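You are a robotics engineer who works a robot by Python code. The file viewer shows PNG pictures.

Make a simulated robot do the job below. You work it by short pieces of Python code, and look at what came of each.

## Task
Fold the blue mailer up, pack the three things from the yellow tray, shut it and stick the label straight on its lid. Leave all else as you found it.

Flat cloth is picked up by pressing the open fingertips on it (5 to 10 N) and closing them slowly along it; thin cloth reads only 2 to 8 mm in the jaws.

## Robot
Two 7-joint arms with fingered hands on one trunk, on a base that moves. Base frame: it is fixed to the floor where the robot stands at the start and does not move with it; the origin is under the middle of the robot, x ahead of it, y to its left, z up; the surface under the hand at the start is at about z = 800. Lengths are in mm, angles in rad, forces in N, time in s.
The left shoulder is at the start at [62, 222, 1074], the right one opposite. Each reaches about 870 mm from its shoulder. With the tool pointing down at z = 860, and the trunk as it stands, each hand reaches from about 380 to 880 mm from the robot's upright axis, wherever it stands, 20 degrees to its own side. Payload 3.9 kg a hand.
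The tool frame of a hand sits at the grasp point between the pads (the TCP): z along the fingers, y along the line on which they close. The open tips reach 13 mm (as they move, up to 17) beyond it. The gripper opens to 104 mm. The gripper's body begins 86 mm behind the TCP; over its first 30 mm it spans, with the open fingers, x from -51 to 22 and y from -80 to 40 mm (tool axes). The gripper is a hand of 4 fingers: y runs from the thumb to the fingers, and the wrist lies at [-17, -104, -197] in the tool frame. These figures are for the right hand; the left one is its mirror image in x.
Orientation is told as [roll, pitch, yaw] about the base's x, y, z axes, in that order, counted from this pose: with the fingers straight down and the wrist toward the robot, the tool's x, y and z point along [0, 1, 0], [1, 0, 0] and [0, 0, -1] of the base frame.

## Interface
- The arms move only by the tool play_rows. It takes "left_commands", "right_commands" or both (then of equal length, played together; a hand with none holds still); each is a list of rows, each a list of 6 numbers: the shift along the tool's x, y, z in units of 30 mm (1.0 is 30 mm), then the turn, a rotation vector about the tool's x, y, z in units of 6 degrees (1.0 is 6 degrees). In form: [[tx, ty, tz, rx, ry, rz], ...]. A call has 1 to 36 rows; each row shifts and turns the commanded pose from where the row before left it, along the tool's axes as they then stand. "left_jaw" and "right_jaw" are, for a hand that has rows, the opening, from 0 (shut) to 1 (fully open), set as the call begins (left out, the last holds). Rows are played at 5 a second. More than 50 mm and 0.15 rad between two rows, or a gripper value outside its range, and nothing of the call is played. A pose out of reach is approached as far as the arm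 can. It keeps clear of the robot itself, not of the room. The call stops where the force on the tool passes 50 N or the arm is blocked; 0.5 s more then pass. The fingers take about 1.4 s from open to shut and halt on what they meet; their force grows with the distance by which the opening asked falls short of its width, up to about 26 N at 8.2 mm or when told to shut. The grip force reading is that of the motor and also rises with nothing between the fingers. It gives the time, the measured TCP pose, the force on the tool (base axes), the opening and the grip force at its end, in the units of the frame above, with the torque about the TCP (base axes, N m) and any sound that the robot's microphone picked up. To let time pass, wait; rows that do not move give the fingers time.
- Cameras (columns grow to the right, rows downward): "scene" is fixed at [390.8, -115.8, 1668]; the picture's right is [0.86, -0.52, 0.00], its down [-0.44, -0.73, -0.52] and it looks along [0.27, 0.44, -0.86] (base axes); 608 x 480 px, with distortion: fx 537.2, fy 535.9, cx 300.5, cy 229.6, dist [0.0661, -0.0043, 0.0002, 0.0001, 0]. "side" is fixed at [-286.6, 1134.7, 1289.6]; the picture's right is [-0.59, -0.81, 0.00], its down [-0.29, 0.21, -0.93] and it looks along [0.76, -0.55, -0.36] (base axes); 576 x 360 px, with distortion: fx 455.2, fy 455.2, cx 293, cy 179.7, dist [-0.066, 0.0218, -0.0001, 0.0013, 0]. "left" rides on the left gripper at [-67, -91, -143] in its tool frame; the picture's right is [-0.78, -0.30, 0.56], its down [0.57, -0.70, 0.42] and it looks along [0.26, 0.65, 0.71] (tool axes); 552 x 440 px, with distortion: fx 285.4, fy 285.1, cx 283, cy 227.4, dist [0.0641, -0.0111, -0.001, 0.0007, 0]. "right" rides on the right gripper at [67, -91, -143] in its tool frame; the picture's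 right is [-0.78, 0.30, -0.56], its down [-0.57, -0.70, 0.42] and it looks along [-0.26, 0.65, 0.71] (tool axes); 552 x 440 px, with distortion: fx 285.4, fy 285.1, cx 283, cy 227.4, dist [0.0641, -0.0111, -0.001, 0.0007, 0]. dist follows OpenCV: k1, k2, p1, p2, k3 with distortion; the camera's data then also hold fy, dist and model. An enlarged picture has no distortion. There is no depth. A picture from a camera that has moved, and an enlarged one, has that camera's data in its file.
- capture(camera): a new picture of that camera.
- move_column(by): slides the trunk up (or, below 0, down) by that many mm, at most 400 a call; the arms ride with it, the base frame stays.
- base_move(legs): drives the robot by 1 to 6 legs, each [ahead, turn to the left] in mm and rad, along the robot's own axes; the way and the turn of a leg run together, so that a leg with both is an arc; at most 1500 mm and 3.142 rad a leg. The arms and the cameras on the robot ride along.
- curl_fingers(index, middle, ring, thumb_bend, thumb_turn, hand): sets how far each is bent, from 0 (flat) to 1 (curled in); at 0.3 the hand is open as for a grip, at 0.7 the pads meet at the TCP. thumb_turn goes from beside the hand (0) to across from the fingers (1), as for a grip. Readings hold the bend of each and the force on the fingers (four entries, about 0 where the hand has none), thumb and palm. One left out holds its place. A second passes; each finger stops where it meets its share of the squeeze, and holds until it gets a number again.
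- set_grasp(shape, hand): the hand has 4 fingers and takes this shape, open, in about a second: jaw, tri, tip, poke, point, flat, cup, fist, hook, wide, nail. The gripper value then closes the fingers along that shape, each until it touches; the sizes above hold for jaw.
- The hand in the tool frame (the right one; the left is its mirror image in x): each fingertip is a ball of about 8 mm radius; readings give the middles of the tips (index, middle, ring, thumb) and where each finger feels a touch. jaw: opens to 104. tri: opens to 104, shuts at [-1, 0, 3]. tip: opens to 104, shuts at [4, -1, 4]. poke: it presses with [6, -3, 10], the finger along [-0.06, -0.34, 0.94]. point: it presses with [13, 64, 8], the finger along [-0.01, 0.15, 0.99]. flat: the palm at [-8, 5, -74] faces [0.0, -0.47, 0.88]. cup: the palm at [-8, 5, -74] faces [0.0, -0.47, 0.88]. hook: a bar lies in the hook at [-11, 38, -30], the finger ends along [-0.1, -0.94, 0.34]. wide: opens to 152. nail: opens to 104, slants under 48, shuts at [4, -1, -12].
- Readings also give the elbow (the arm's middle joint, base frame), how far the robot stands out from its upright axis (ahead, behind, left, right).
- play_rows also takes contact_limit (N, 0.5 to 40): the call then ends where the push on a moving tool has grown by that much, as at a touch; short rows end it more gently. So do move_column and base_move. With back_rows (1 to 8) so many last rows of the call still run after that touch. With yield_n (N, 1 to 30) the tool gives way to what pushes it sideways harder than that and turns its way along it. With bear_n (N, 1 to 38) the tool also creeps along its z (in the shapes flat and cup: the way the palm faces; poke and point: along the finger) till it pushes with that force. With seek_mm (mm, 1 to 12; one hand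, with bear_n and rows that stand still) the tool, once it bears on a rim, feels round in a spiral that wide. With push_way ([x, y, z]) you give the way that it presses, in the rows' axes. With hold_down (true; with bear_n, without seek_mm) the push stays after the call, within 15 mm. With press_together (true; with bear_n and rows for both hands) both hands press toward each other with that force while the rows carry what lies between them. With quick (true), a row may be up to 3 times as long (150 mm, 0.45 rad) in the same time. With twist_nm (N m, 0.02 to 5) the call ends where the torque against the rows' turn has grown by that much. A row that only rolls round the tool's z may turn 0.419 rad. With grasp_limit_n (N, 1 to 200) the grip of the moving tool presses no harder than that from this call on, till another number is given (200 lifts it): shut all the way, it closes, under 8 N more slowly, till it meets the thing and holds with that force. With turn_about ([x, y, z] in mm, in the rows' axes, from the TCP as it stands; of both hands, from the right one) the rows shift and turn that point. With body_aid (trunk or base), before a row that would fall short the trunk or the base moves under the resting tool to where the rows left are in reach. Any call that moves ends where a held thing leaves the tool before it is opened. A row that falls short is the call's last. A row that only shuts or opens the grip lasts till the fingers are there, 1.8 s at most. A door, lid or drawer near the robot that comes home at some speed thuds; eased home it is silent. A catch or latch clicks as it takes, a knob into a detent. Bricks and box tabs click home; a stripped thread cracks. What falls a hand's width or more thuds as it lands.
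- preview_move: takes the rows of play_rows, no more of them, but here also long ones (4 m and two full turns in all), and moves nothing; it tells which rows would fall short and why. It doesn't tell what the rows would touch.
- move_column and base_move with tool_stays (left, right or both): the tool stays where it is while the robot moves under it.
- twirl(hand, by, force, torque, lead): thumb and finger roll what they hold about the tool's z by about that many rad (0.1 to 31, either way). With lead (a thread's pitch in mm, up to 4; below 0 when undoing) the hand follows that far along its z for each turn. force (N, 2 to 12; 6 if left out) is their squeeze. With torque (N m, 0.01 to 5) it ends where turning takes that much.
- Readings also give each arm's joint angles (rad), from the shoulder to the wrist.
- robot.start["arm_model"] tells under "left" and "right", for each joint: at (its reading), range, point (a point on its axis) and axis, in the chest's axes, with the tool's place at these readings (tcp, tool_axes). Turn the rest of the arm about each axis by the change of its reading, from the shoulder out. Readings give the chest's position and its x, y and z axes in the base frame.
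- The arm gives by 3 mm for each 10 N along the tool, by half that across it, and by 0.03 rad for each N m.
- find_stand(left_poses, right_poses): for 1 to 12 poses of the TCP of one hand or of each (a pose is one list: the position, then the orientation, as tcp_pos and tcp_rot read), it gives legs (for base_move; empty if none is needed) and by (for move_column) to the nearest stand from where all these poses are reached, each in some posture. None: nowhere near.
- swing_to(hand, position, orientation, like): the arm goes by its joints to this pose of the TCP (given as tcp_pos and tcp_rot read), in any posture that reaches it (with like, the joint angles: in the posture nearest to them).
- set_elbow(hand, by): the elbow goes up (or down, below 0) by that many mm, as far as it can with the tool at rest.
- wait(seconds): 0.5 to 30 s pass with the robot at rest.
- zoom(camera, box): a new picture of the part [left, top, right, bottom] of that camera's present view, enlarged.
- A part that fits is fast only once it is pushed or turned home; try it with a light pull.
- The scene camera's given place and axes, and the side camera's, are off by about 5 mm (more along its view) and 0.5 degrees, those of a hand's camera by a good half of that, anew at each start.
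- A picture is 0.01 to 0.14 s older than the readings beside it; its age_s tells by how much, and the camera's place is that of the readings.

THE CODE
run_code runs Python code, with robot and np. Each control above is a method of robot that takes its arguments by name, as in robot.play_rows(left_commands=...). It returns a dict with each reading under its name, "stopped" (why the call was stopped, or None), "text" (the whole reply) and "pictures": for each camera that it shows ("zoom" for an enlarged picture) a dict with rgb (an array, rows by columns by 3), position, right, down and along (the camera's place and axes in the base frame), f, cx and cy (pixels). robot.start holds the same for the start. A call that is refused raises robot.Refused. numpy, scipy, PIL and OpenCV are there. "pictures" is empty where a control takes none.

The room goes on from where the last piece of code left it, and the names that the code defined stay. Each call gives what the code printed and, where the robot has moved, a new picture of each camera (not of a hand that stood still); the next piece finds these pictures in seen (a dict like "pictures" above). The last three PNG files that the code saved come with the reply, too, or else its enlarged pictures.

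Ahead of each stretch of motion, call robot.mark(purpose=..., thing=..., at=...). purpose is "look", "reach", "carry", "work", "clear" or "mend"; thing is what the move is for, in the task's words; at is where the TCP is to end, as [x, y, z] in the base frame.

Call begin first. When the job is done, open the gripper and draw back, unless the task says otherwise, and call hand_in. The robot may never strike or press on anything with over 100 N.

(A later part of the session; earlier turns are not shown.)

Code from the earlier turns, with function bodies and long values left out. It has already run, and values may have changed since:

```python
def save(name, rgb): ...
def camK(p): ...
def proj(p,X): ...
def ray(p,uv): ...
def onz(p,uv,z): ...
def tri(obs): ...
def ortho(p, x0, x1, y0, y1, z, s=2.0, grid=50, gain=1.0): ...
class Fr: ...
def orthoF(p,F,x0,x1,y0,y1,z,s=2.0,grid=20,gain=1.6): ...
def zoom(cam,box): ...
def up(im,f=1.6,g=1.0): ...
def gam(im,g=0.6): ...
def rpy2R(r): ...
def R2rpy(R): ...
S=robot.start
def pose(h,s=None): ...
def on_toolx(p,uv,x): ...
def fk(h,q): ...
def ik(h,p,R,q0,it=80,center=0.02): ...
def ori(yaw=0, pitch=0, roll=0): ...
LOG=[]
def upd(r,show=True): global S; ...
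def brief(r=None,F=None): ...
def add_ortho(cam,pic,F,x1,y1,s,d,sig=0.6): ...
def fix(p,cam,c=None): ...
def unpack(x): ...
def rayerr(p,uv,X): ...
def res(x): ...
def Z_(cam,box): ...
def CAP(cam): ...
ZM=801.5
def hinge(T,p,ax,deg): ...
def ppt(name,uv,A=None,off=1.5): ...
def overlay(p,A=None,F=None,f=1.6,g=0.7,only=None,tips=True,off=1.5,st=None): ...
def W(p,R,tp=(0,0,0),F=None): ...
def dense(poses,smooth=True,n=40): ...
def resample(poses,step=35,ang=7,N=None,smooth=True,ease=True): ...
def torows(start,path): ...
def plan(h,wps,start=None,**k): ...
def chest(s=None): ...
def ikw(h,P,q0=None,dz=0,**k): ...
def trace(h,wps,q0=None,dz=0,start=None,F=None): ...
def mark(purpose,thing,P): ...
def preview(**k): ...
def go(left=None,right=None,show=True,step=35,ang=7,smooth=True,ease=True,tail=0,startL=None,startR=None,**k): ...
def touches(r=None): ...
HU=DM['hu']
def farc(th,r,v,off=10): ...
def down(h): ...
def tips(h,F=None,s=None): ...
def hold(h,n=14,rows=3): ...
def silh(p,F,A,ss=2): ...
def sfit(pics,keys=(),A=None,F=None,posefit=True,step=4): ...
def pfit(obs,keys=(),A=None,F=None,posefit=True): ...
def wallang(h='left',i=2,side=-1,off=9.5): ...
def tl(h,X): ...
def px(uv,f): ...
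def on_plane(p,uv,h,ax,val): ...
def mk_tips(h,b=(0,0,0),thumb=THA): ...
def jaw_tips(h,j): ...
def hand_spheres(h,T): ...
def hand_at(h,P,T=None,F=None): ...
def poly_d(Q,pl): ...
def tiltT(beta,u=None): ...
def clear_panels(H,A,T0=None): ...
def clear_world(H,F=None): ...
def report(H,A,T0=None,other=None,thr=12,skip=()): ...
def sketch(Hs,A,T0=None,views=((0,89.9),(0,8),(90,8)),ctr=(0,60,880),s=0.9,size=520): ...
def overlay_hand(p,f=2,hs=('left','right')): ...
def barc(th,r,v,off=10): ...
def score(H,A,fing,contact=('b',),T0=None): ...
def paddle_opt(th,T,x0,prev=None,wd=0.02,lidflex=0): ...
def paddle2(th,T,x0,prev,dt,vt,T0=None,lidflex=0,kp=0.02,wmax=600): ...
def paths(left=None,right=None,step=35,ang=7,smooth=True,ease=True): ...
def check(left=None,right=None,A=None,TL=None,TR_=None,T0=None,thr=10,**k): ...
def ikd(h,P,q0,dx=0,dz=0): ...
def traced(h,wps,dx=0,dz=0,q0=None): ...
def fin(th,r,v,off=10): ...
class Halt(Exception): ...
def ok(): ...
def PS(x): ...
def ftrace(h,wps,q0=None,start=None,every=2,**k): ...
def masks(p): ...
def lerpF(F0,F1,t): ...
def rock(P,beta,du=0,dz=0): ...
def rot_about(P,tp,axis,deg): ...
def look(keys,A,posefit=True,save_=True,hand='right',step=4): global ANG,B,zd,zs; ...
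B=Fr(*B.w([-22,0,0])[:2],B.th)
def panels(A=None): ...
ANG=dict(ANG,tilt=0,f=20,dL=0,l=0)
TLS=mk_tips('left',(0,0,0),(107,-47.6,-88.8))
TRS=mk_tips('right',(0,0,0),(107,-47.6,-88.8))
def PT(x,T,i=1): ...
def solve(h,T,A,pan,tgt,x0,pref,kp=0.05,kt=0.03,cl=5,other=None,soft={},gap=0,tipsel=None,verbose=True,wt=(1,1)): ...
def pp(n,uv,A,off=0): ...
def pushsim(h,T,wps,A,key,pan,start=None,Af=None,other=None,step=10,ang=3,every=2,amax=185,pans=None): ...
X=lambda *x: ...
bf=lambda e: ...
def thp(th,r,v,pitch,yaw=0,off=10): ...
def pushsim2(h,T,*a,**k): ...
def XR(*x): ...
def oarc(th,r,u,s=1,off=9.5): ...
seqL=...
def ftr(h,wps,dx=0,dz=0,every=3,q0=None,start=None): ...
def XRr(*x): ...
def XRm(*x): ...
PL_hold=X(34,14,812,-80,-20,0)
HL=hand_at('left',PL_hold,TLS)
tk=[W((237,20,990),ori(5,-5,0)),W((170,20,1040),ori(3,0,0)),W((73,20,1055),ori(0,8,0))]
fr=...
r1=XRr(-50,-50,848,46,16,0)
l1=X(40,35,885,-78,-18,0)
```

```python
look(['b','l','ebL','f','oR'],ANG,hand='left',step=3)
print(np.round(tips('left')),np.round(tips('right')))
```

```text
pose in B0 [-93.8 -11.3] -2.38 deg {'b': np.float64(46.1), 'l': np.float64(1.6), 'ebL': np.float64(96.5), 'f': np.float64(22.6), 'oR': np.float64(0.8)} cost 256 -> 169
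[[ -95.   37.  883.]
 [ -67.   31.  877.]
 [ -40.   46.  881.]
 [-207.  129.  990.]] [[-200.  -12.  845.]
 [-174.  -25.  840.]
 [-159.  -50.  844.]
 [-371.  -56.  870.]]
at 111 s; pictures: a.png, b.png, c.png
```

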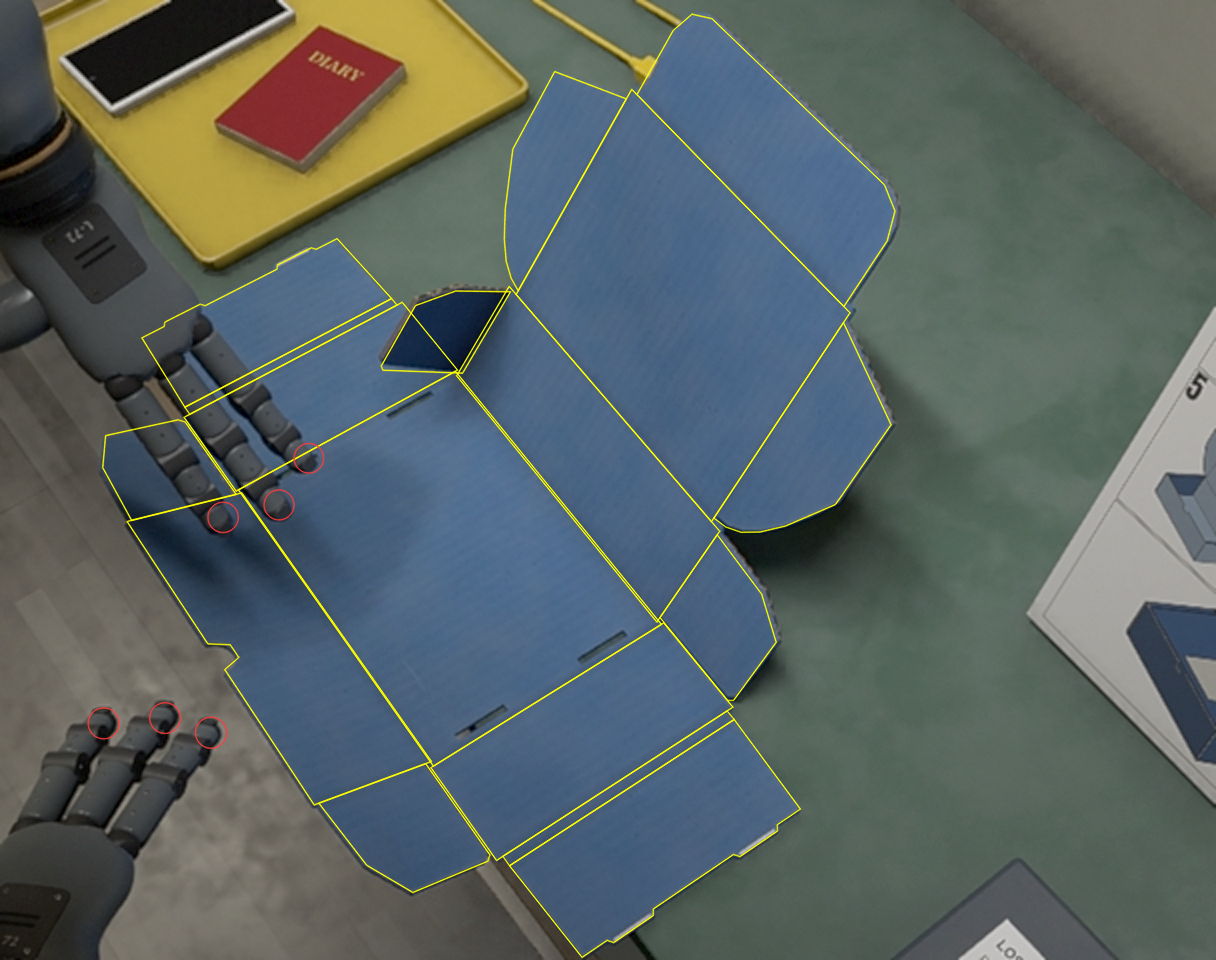

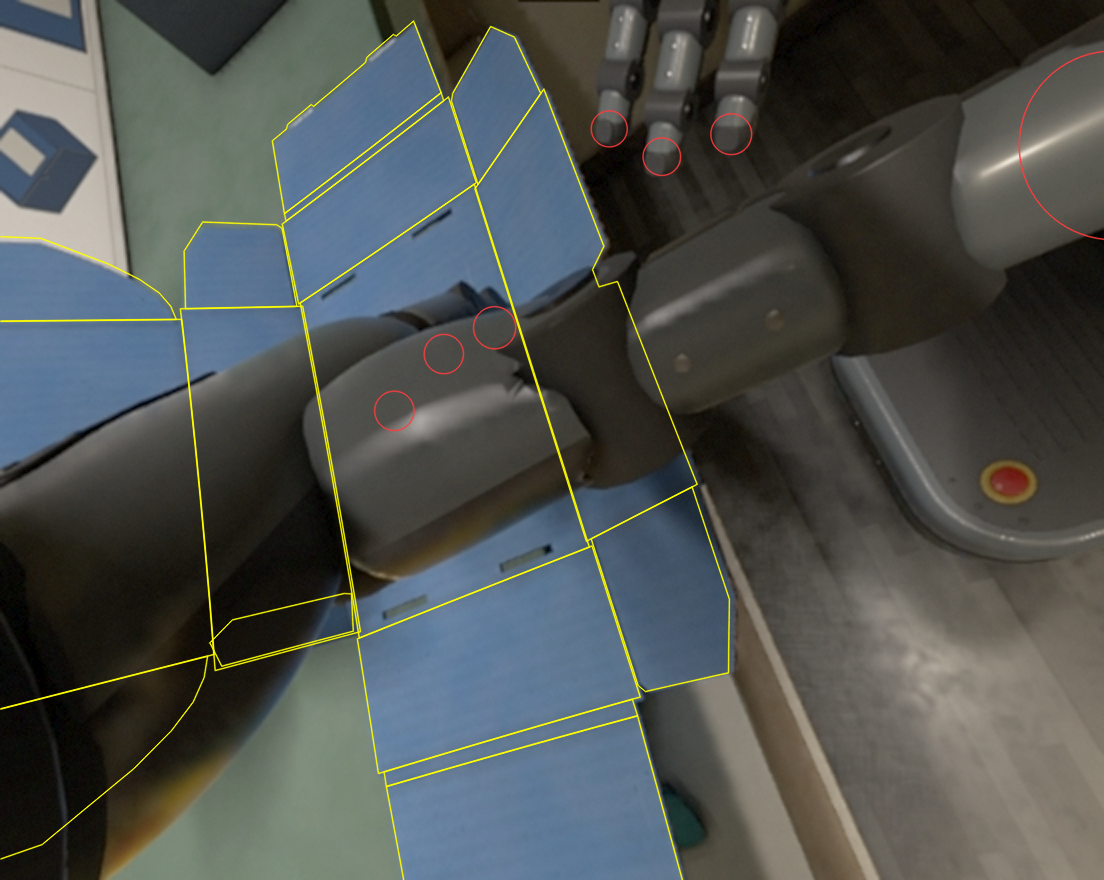

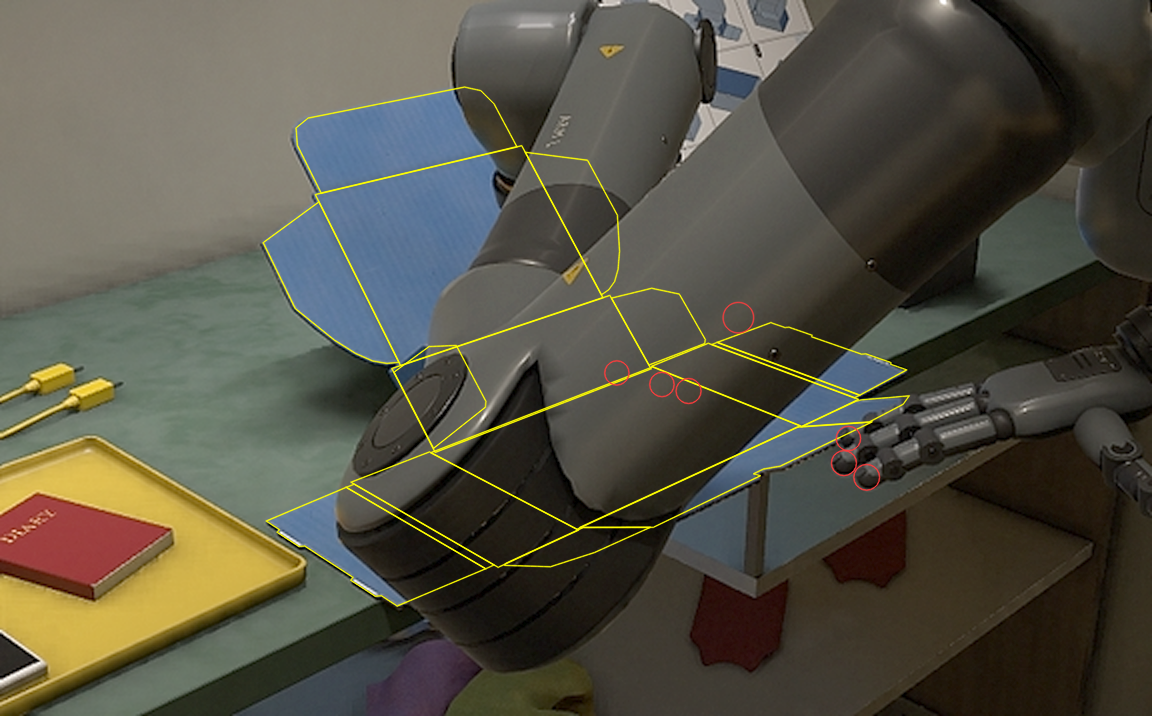

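```python
TLS=mk_tips('left',(0,0,0),(107,-47.6,-88.8)); TRS=mk_tips('right',(0,0,0),(107,-47.6,-88.8))
PL_hold=X(32,12,816,-80,-22,0)
fr=[XRr(-156,-48,816,46,16,0),XRr(*farc(17,52,-38,11),46,17,0)]+[XRr(*farc(t,r,v,9.5),y,p,0) for t,r,v,y,p in[(40,55,-38,46,15),(65,56,-36,45,12),(90,56,-35,44,9),(115,56,-34,42,6),(135,56,-34,40,3),(148,56,-34,38,1)]]
lw=[X(10,16,850,-80,-21,0),PL_hold]
check(left=lw,right=fr[:2],TL=TLS,TR_=TRS,thr=5,step=25)
mark('reach','blue mailer base and front wall',fr[1])
go(left=lw,right=fr[:2],step=25,show=False); ok()
print(np.round(tips('left')),np.round(tips('right')))
mark('work','blue mailer base (hold down)',PL_hold)
hold('left',22,rows=4); ok()
print(np.round(tips('left')),np.round(tips('right')))
```

```text
6 L:  | R: f[ring2 3 ring3 5]
7 rows
[[   1.   16.  826.]
 [  29.   10.  820.]
 [  56.   21.  826.]
 [-107.  108.  939.]] [[-167.   -0.  808.]
 [-140.  -13.  804.]
 [-125.  -38.  807.]
 [-338.  -49.  828.]]
t 113.8 stopped: None
  L box [  2.  112.  822.8] rpy [  0.6  20.  -79.9] F [-0.1  1.2  9.7] w 165.3 ff [0.1, 9.7, 0.1, 0.0, 0.1, 0.0]
  R box [-215.3  -71.9  756.3] rpy [  0.1 -17.1  46.2] F [-1.   0.5  0. ] w 164.1 ff [0.0, 0.0, 0.1, 0.0, 0.0, 0.1]
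[[   3.   14.  813.]
 [  33.    4.  808.]
 [  58.   18.  814.]
 [-107.  108.  922.]] [[-169.    0.  809.]
 [-143.  -12.  804.]
 [-127.  -37.  808.]
 [-340.  -48.  828.]]
at 114 s; pictures: scene, right, left, side
```

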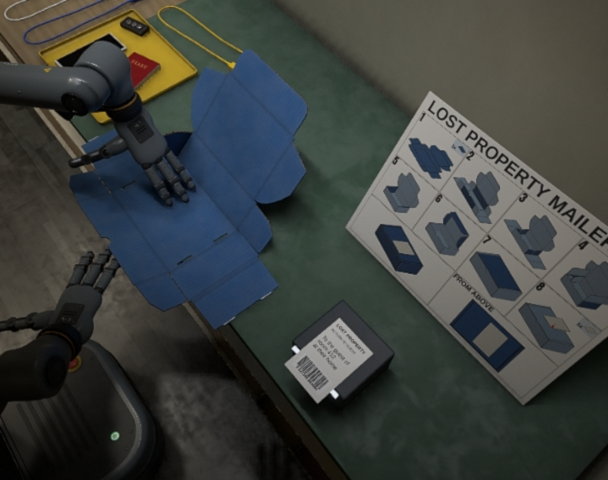

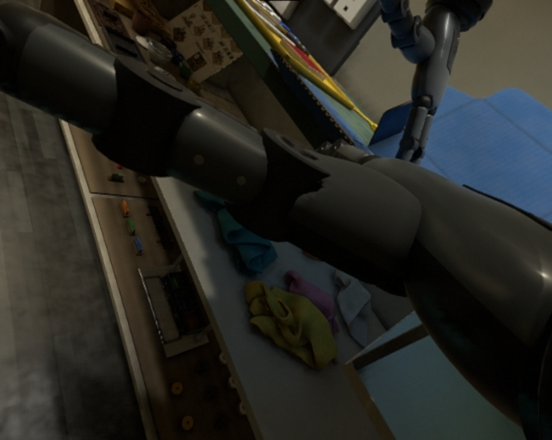

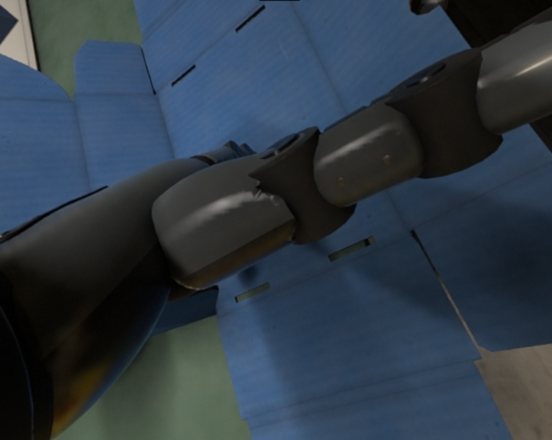

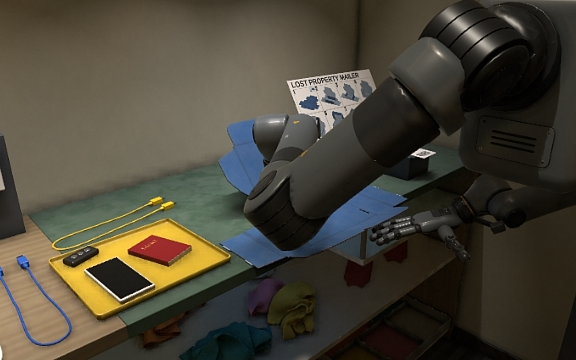

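```python
hold('left',22,rows=4); ok()
print(np.round(tips('left')),S['left_touch'])
```

```text
t 114.9 stopped: None
  L box [  3.9 111.4 819.1] rpy [  1.1  18.  -80. ] F [-1.5  3.  18.1] w 165.4 ff [0.0, 18.7, 0.0, 0.1, 0.0, 0.0]
  R box [-215.6  -72.3  756. ] rpy [  0.1 -17.1  46.2] F [ 0.1 -0.  -0.1] w 164.1 ff [0.0, 0.1, 0.0, 0.0, 0.0, 0.1]
[[   5.   13.  813.]
 [  34.    4.  808.]
 [  60.   19.  812.]
 [-106.  111.  916.]] [None, [10.3, 109.7, -18.9], None, None]
at 115 s; pictures: scene, left, side
```

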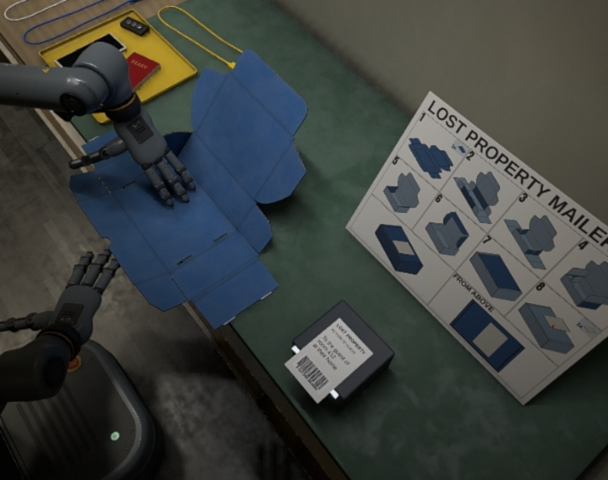

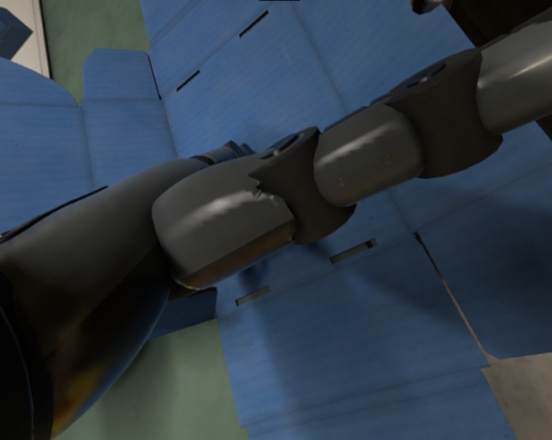

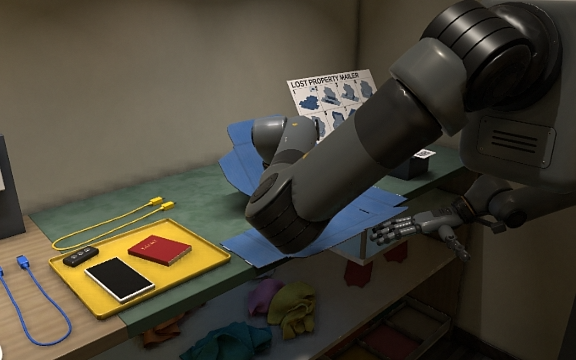

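```python
HL=hand_at('left',pose('left'))
arc=[XRr(*farc(t,r,v,9.5),y,p,0) for t,r,v,y,p in[(38,54,-26,46,15),(62,54,-19,45,12),(90,54,-18,44,9),(115,54,-19,42,6),(135,55,-22,40,3),(146,56,-25,38,1)]]
_=pushsim('right',TRS,arc,ANG,'f','f',other=HL,step=4,ang=1.5,every=6,pans=['f'])
mark('work','blue mailer front wall',arc[-1])
go(right=arc,step=16,ang=5)
print(np.round(tips('right')),S['right_touch'])
ANG.update(f=146)
zs=Z_('scene',[60,110,260,330]); save('a.png',overlay(zs,f=2))
```

```text
0 [-141.   -9.  809.] f=23 ring2 f at [-145.  -51.] edge20°  
6 [-135.    1.  826.] f=39 ringT f at [-127.  -26.] edge0°  
12 [-121.    8.  841.] f=60 ringT f at [-127.  -19.] edge0°  
18 [-101.    9.  852.] f=84 ringT f at [-127.  -18.] edge0°  
24 [-75.   9. 852.] f=111 ringT f at [-127.  -19.] edge0°  
30 [-47.   5. 840.] f=141 ringT f at [-129.  -23.] edge0°  
31 [-42.   3. 837.] f=146 ringT f at [-129.  -25.] edge0°  
t 117.4 stopped: None
  L box [  4.5 111.8 817.7] rpy [  1.3  17.5 -79.5] F [ 0.7  3.6 20.8] w 165.3 ff [0.1, 20.9, 0.0, 0.0, 0.0, 0.0]
  R box [-134.6  -51.4  817.6] rpy [-0.7 -1.9 38.5] F [-7.6  1.1  2.1] w 164.0 ff [0.1, 0.0, 7.2, 0.1, 0.0, 0.0]
[[ -71.   21.  846.]
 [ -47.    4.  840.]
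 [ -36.  -23.  844.]
 [-239.    3.  904.]] [None, None, [-44.0, 104.3, -20.8], None]
at 117 s; pictures: scene, right, side, a.png
```

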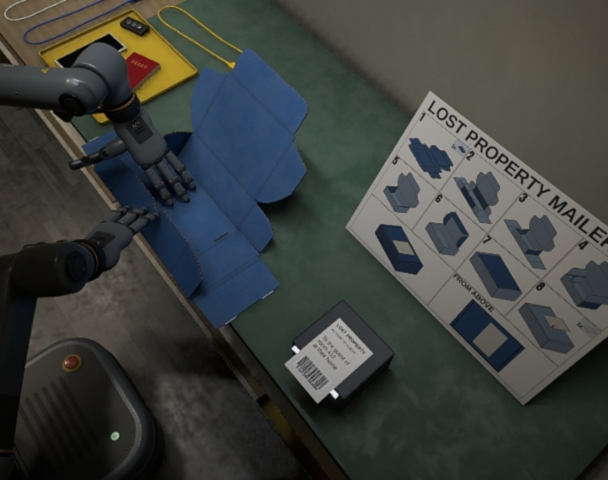

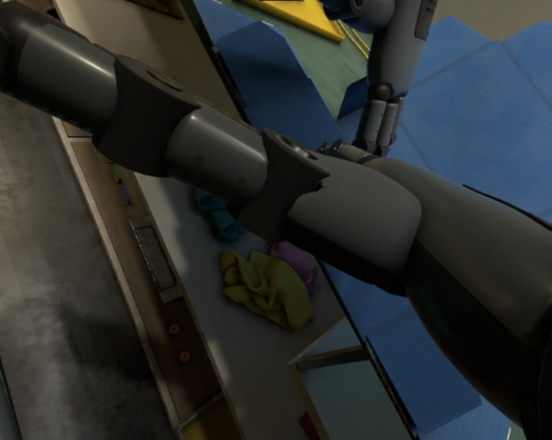

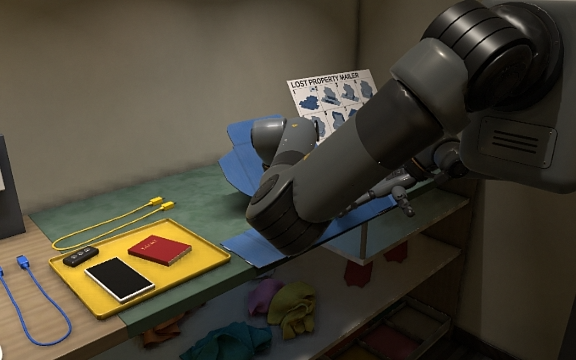

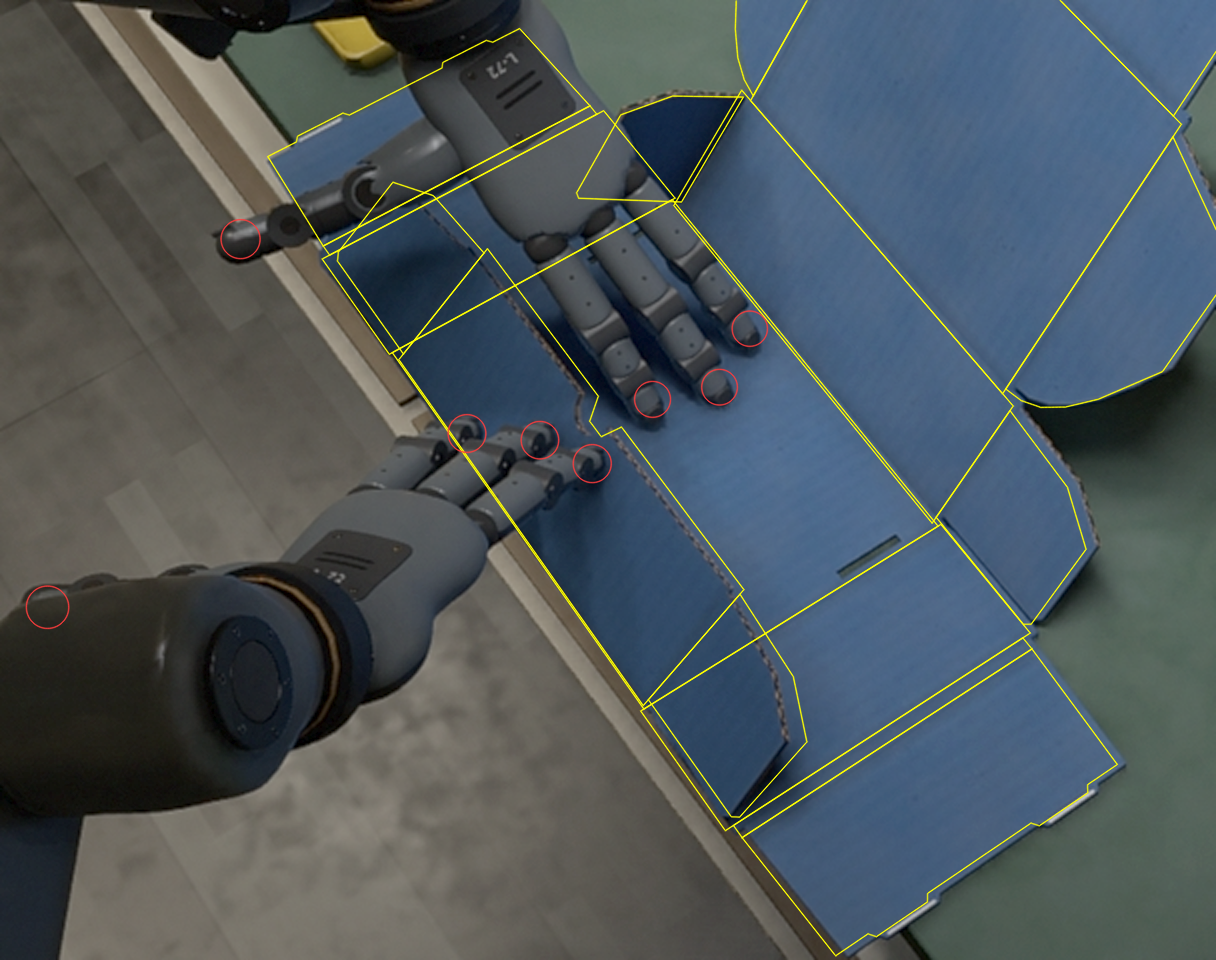

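```python
def shift(h,d,F=None,R=None):
    p,R0_=pose(h); return (p+(F or B).R@np.array(d,float),R0_ if R is None else R)
t=shift('right',(5,-1,-19))
mark('work','blue mailer front wall',t)
go(right=[t],step=5,contact_limit=17)
print(np.round(tips('right')),S['right_touch'])
zs=Z_('scene',[60,110,260,330]); save('a.png',overlay(zs,dict(f=155),f=2))
```

```text
t 119.1 stopped: None
  L box [  4.4 113.7 814.4] rpy [  1.7  17.5 -78.9] F [ 1.3  4.6 19.4] w 165.4 ff [1.2, 18.8, 0.1, 0.0, 0.0, 0.1]
  R box [-129.9  -53.   804.7] rpy [-1.6 -4.5 38.5] F [-15.   -3.3  12. ] w 164.1 ff [0.0, 3.7, 15.1, 0.0, 0.0, 0.0]
[[ -68.   19.  837.]
 [ -41.    3.  831.]
 [ -30.  -23.  840.]
 [-238.    0.  887.]] [None, [-14.4, 111.3, -15.5], [-43.0, 106.4, -24.9], None]
at 119 s; pictures: scene, right, side, a.png
```

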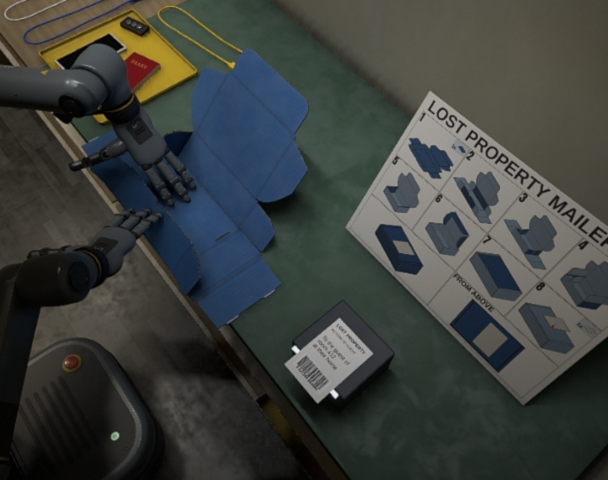

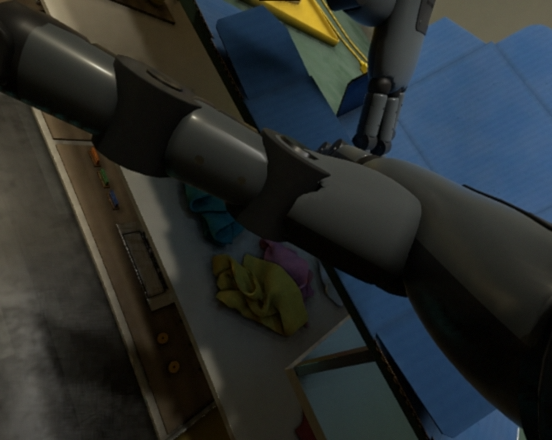

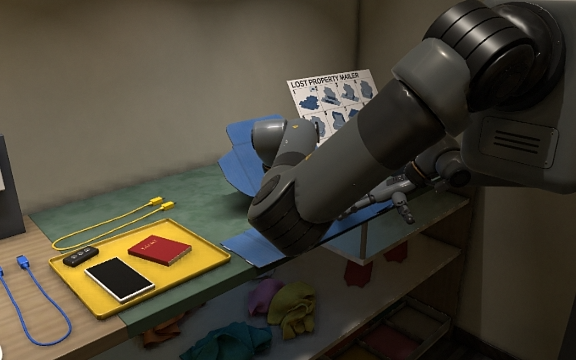

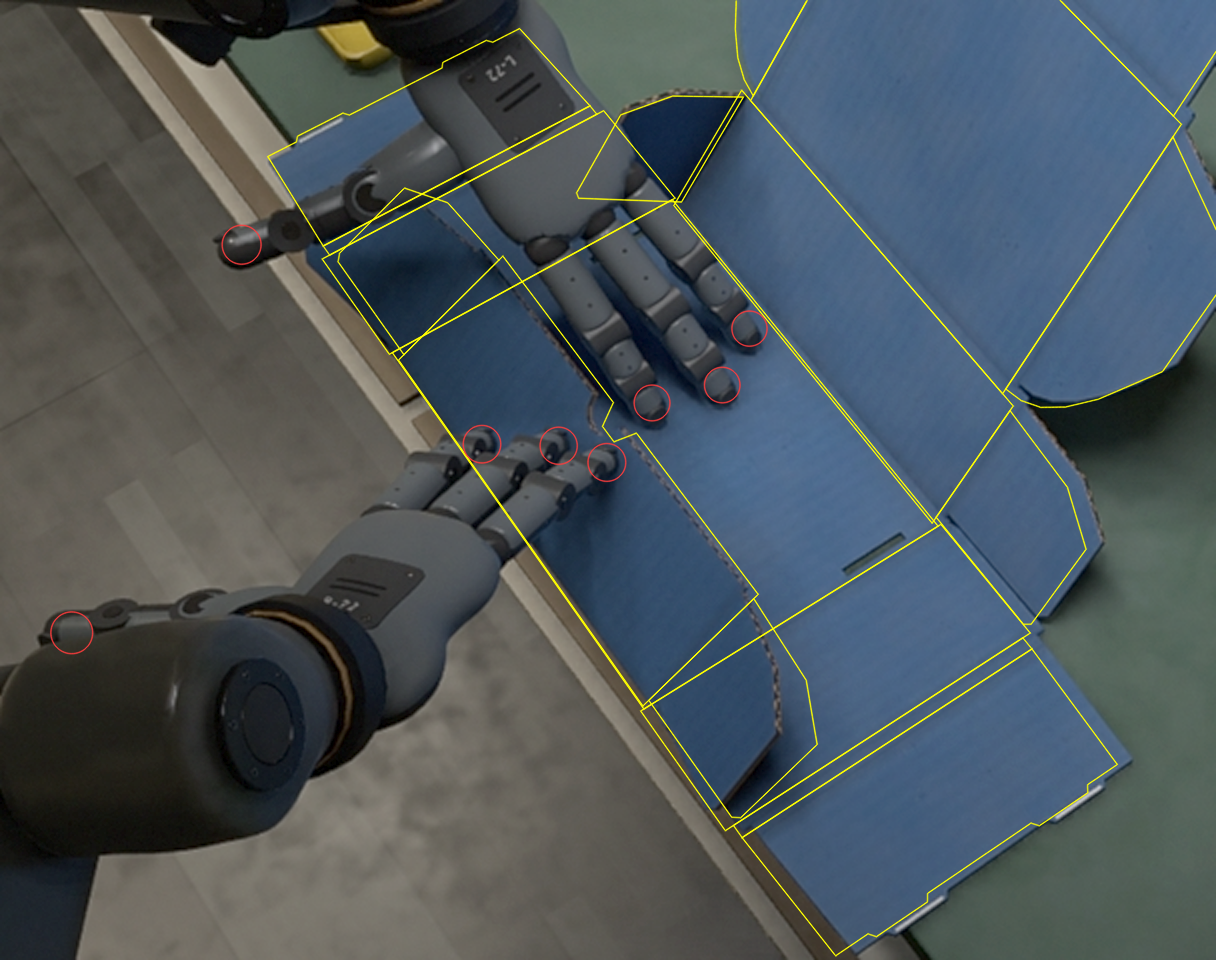

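```python
back=[XRr(*farc(t,r,v,9.5),y,p,0) for t,r,v,y,p in[(128,56,-24,38,2),(105,56,-24,37,2),(84,57,-25,35,1),(68,66,-28,31,0)]]+[XRr(-108,-45,905,22,-2,0),XRr(-70,-70,975,14,-4,0)]
mark('clear','blue mailer front wall',back[-1])
go(right=back,step=24,ang=6,show=False); ok()
mark('reach','blue mailer lid',pose('right'))
upd(robot.set_grasp(shape='jaw',hand='right')); ok()
ANG.update(f=78,efL=-3,efR=-3)
look(['b','f','efL','efR'],ANG,hand='right',step=3)
print(np.round(tips('right')))
```

```text
t 122.4 stopped: None
  L box [  4.9 113.9 814.9] rpy [  1.4  17.  -79.5] F [-1.3  4.7 22.3] w 166.4 ff [0.0, 22.7, 0.0, 0.0, 0.1, 0.0]
  R box [-205.9  -45.2  856.4] rpy [ 0.9  4.7 25.6] F [-0.8  0.1  1.1] w 100.9 ff [0.1, 0.0, 0.0, 0.0, 0.0, 0.0]
pose in B0 [-90.5 -14.7] -1.64 deg {'b': np.float64(46.6), 'f': np.float64(78.1), 'efL': np.float64(-3.2), 'efR': np.float64(-0.8)} cost 2028 -> 647
[[-161.   -3.  848.]
 [-149.  -24.  847.]
 [-135.  -43.  853.]
 [-268.  -61.  860.]]
at 122 s; pictures: scene, right, side, a.png, b.png, c.png
```

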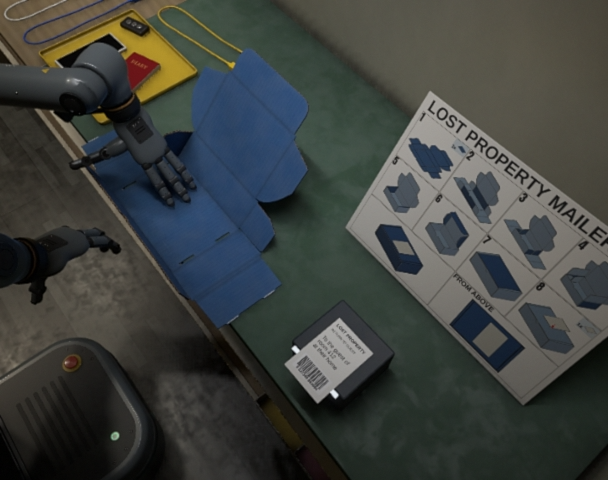

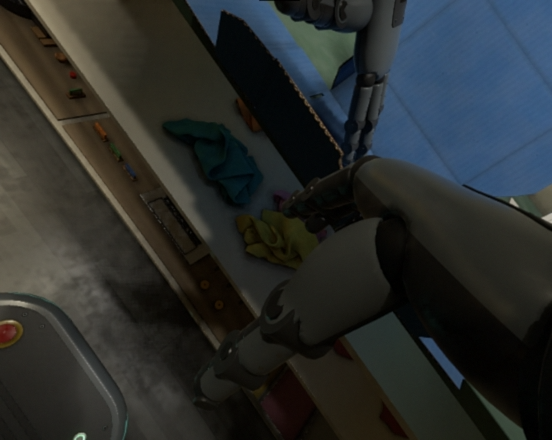

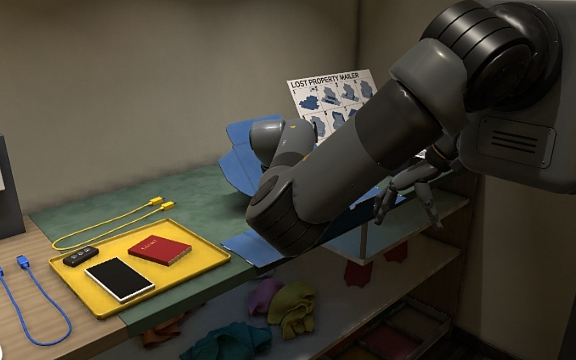

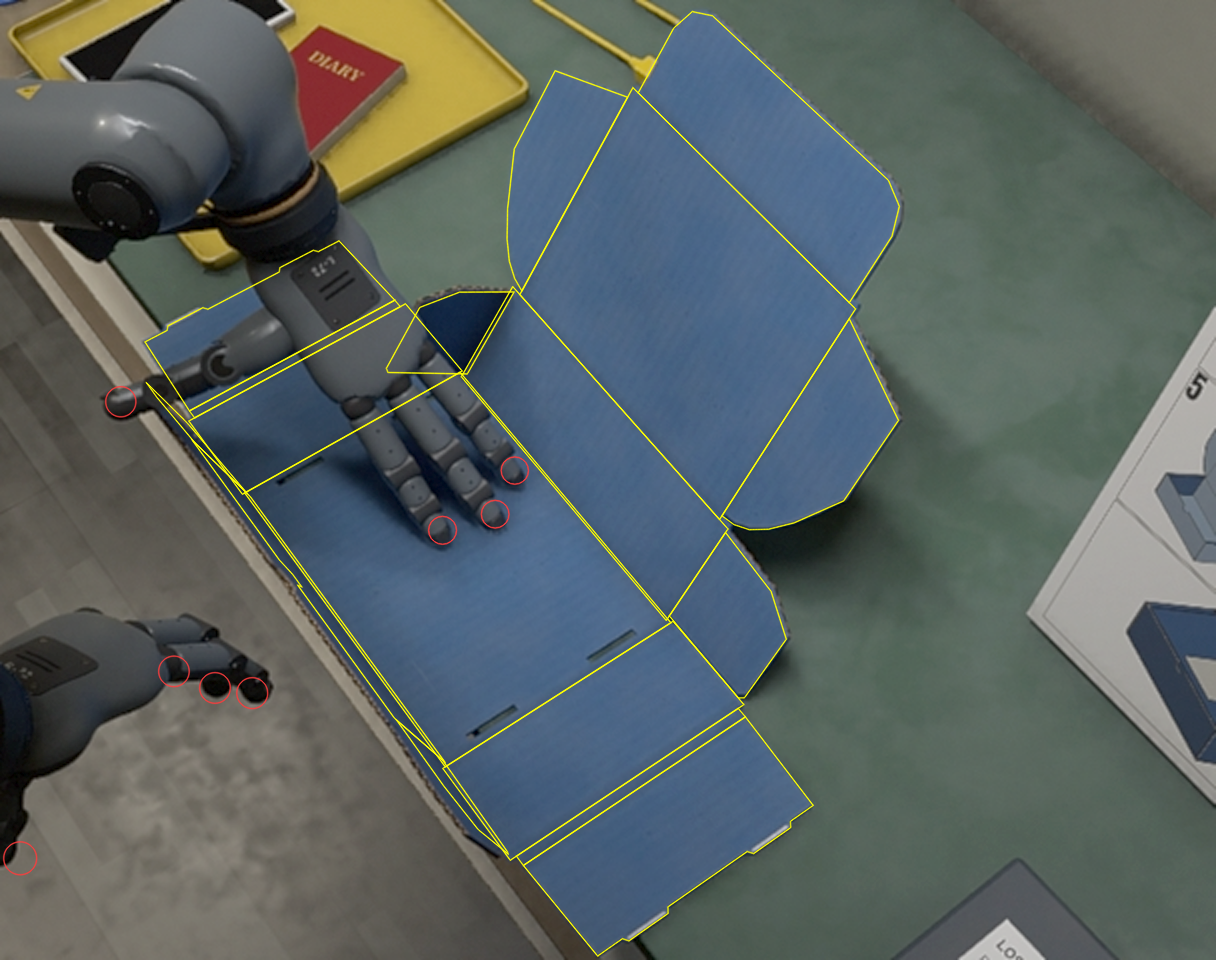

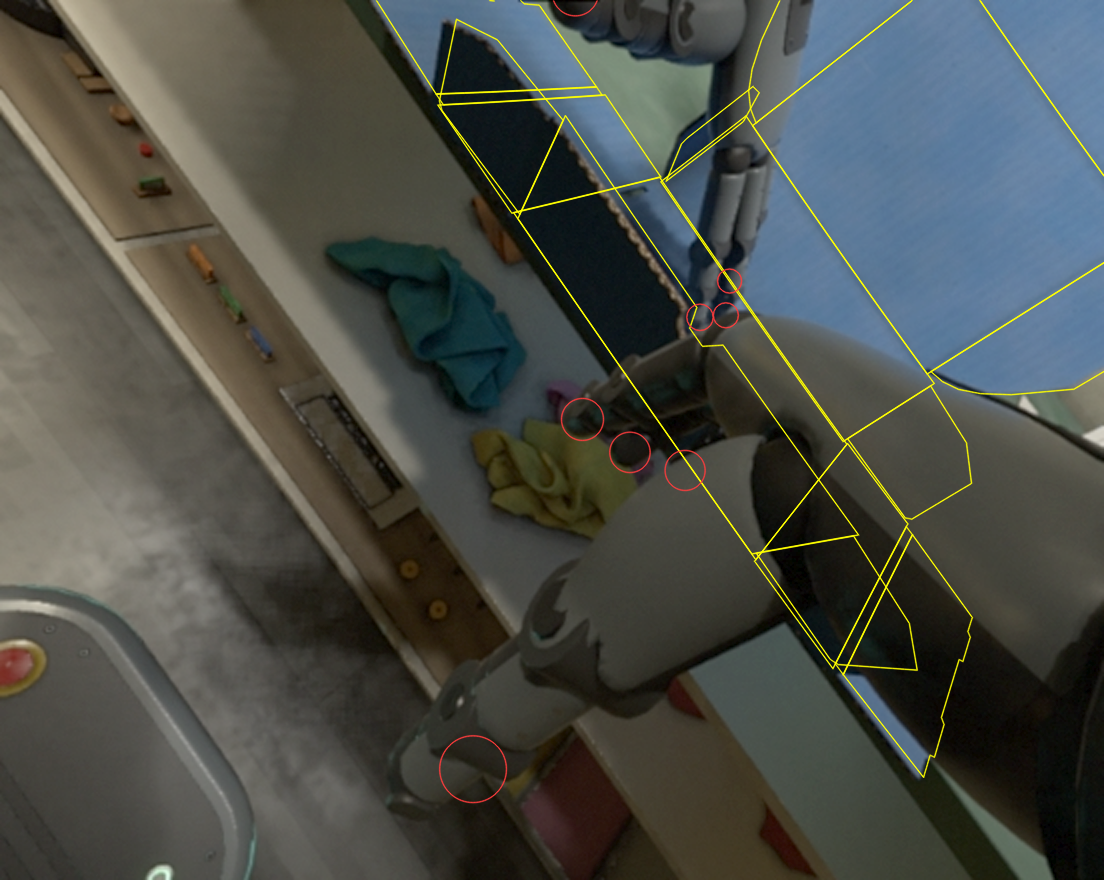

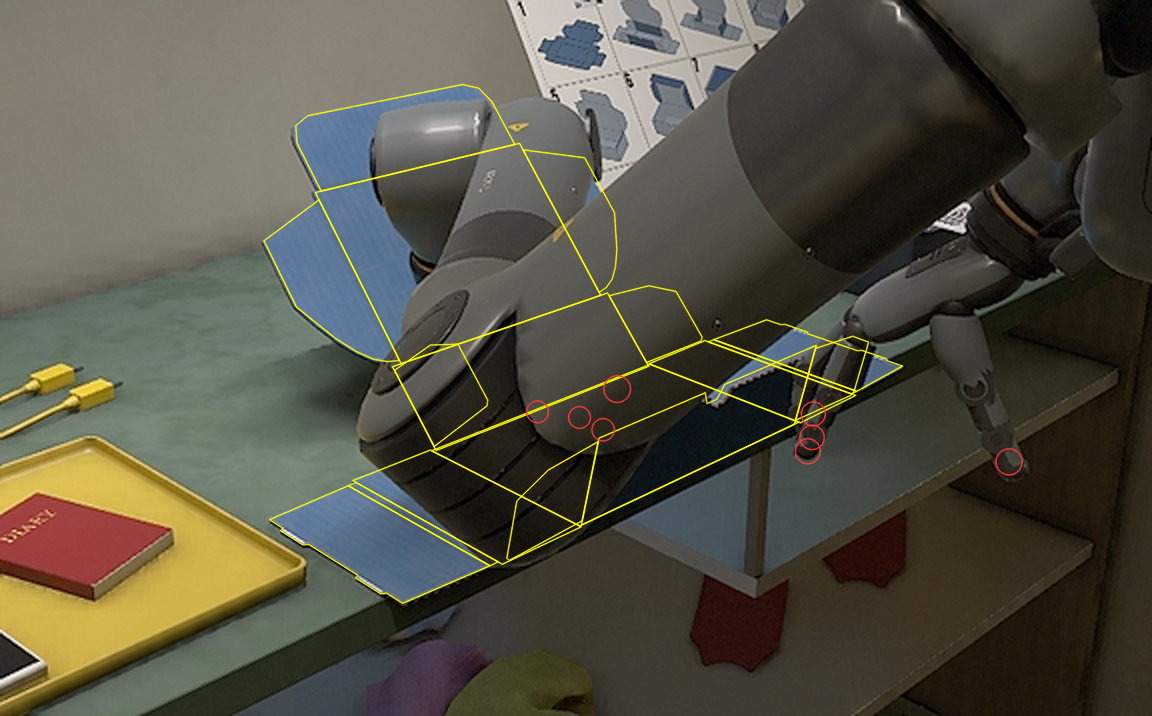

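```python
print(LOG[-2]['text'])
print(np.round(B.l(back[-1][0])), len(resample([pose('right',LOG[-3])]+back,step=24,ang=6)))
z=Z_('right',[200,0,360,180]); save('a.png',overlay(z,dict(f=70),f=1.8))
z2=Z_('scene',[70,130,210,290]); save('b.png',overlay(z2,dict(f=70),f=1.8))
```

```text
time_s: 121.5
left_tcp_pos: [462.5, 605.1, 814.9]
left_tcp_rot: [0.026, 0.297, -1.28]
left_wrist_force: [-1.6, 5.3, 23.2]
left_still pressing with: 22
left_moment: [-2.34, -0.92, 0.08]
left_grip_width: 164.8
left_finger_force: 11.7
left_shape: fingers
left_bend: [0.01, 0.0, 0.0, 0.0, 0.0]
left_finger forces: [0.6, 22.2, 0.1, 0.1, 0.1, 0.0]
left_fingertips: [[-15.6, 95.2, -23.8], [11.7, 111.1, -26.9], [39.5, 97.5, -23.8], [-107.0, -47.6, -88.8]]
left_touch: [[-16.3, 97.3, -16.7], [10.9, 112.6, -20.9], -, -]
left_joint angles: [0.508, 0.618, -0.756, 1.759, 0.962, -1.361, -0.559]
left_elbow: [157.4, 819.7, 1025.5]
right_tcp_pos: [270.1, 424.6, 856.6]
right_tcp_rot: [0.015, 0.082, 0.553]
right_wrist_force: [0.3, -0.5, 0.4]
right_moment: [0.03, 0.04, -0.02]
right_grip_width: 164.1
right_finger_force: 0.2
right_shape: fingers
right_bend: [0.0, 0.01, 0.0, 0.03, 0.0]
right_finger forces: [0.0, 0.0, 0.0, 0.0, 0.0, 0.0]
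right_fingertips: [[17.0, 95.8, -25.5], [-10.6, 104.1, -18.1], [-39.4, 98.1, -24.6], [106.9, -45.0, -88.5]]
right_joint angles: [-0.316, 0.497, -0.962, 2.452, -0.244, -1.37, 0.529]
right_elbow: [3.5, 96.1, 974.2]
right hand out of reach, approached as far as the arm can: row 6 (row 6: the arm would meet the robot's body; short by 10.0 mm and 0.035 rad)
right joints allow a turn about the tool's z of: [1.222, -4.712]
trunk travel left (down, up): [-683.0, 257.0]
robot x, y, heading: [-36.3, 429.3, 0.133]
stands out: [575.0, 242.0, 439.0, 411.0]
chest position: [-32.8, 430.7, 1230.5]
chest axes: [[0.9915, 0.1303, 0.0026], [-0.1303, 0.9915, -0.0008], [-0.0027, 0.0005, 1.0]]
[-179.  -50.  958.] 11
at 122 s; pictures: a.png, b.png
```

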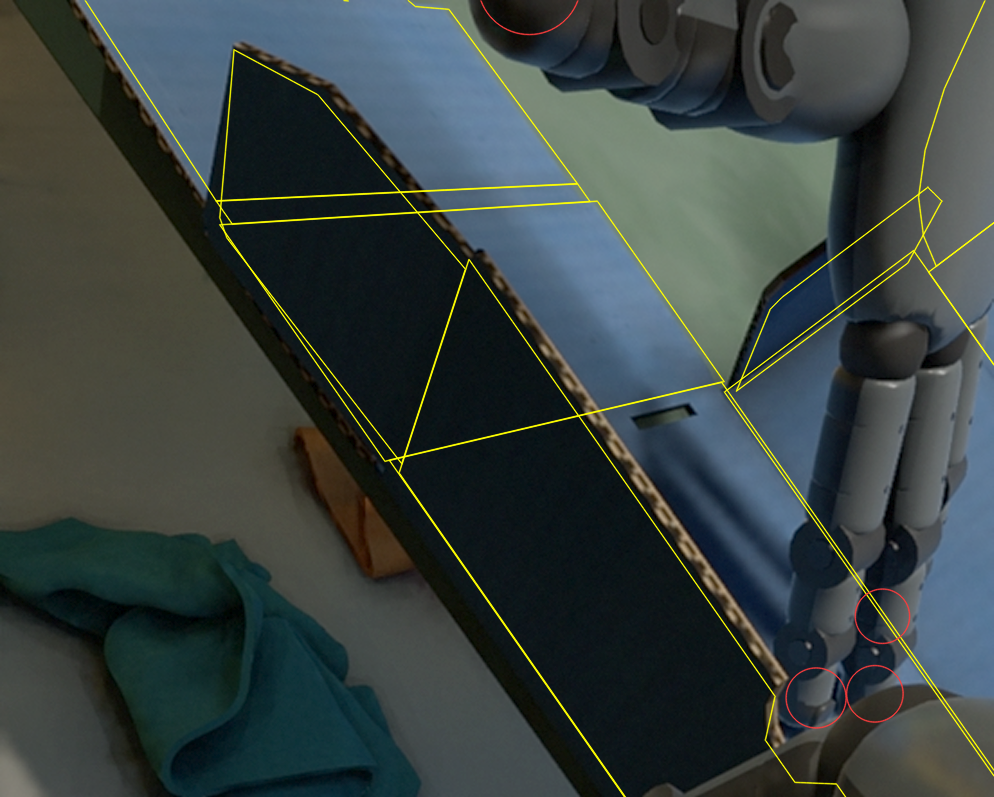

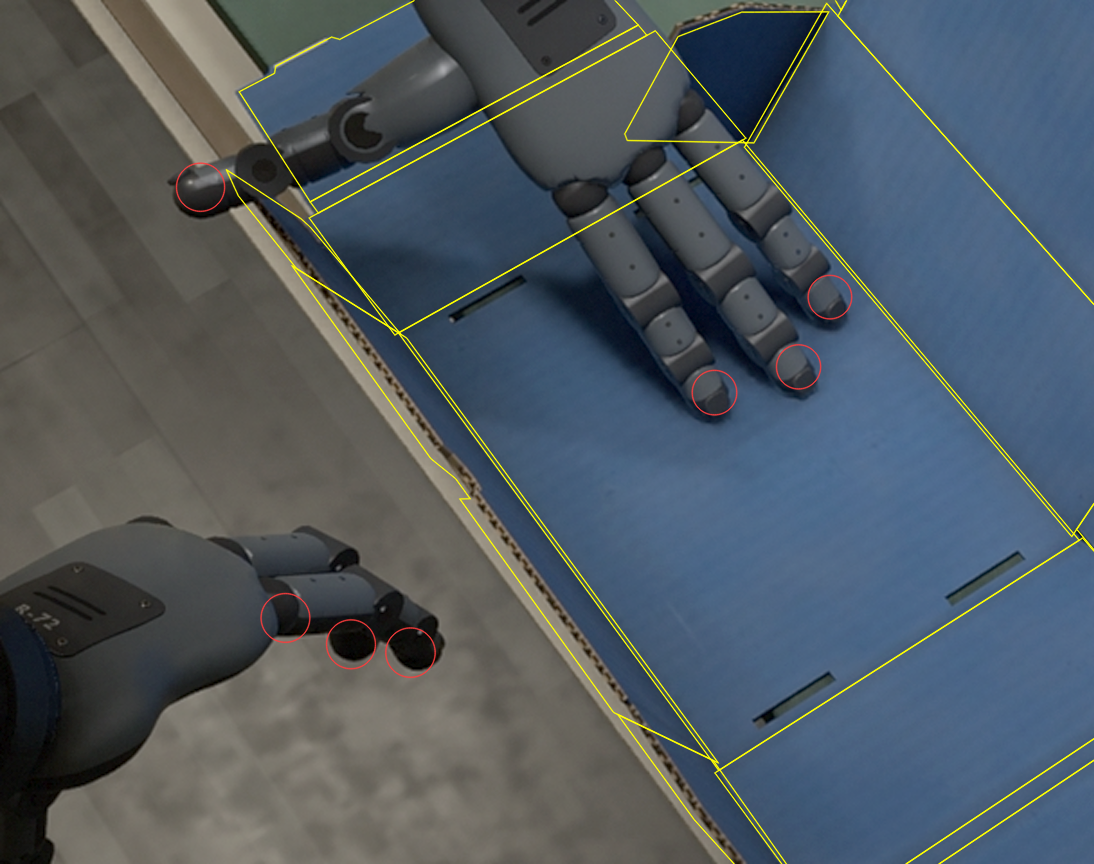

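```python
def ok():
    if S['stopped']: raise Halt(S['stopped'])
    for l in S['text'].split('\n'):
        if 'out of reach' in l or 'short by' in l: raise Halt(l)
ANG.update(f=74,efL=-2,efR=-2,b=46.4,l=1.6)
TRJ=jaw_tips('right',0.3); HL=hand_at('left',pose('left'))
def topedge(be): t=np.radians(be); return np.array([HU+272.5*np.cos(t),20,ZM+272.5*np.sin(t)])
app=[W((-165,-48,895),ori(24,-2,0)),W((-50,-50,965),ori(18,0,0)),W((130,-20,1015),ori(10,0,0)),W((240,18,1025),ori(3,-4,0)),W((256,20,992),ori(0,-8,0))]
pull=[]
for be,pit,dep in[(52,-7,13),(62,-4,15),(72,0,17),(80,3,19),(87.5,5,21)]:
    t=np.radians(be); c=topedge(be)-dep*np.array([np.cos(t),0,np.sin(t)])+9.5*np.array([np.sin(t),0,-np.cos(t)])
    pull.append(W(c+[0,-11,0],ori(0,pit,0),TRJ[1]))
check(right=app,TR_=TRJ,thr=8)
_=pushsim('right',TRJ,pull,dict(ANG,l=1.6),'b','t',start=app[-1],other=HL,step=4,ang=1.5,every=6,pans=['t'])
for b in(80,86,90): print(b,report(HL,dict(ANG,b=b,l=4),thr=12))
print(go(right=app+pull,step=45,dry=True)['text'])
```

```text
14 L:  | R: t[midT 7 idxT 7]
16 L:  | R: t[thT 2 th3 7]
17 rows
0 [275.   9. 986.] b=46 gap 6  
6 [253.   9. 995.] b=49 ringT t at [339. -12.] edge0°  
12 [ 231.    9. 1006.] b=54 gap 3  
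18 [ 212.    9. 1019.] b=59 ringT t at [334. -12.] edge0°  
24 [ 190.    9. 1030.] b=65 gap 2  
30 [ 168.    9. 1039.] b=70 ringT t at [332. -12.] edge0°  
36 [ 145.    9. 1046.] b=75 gap 1  
42 [ 121.    9. 1050.] b=81 gap 2  
48 [  98.    9. 1052.] b=86 ringT t at [328. -12.] edge0°  
49 [  94.    9. 1052.] b=87 gap 3  
80 base[midT -3 ringT -1 idxT 0 mid3 2] b[ringT 7 ring3 8 ring2 10] table[midT 0 ringT 2 idxT 3 mid3 5]
86 base[midT -3 ringT -1 idxT 0 mid3 2] b[ringT 6 ring3 7 ring2 8] table[midT 0 ringT 2 idxT 3 mid3 5]
90 base[midT -3 ringT -1 idxT 0 mid3 2] b[ringT 5 ring3 6 ring2 7 ring1 10] dL[collar 9] table[midT 0 ringT 2 idxT 3 mid3 5]
every row is in reach
right fingertips at the last pose, as now bent (base frame): [[601.0, 536.0, 1056.0], [605.0, 513.0, 1055.0], [612.0, 490.0, 1062.0], [481.0, 514.0, 1048.0]]
every row is in reach
right fingertips at the last pose, as now bent (base frame): [[601.0, 536.0, 1056.0], [605.0, 513.0, 1055.0], [612.0, 490.0, 1062.0], [481.0, 514.0, 1048.0]]
at 122 s; pictures: scene, side
```

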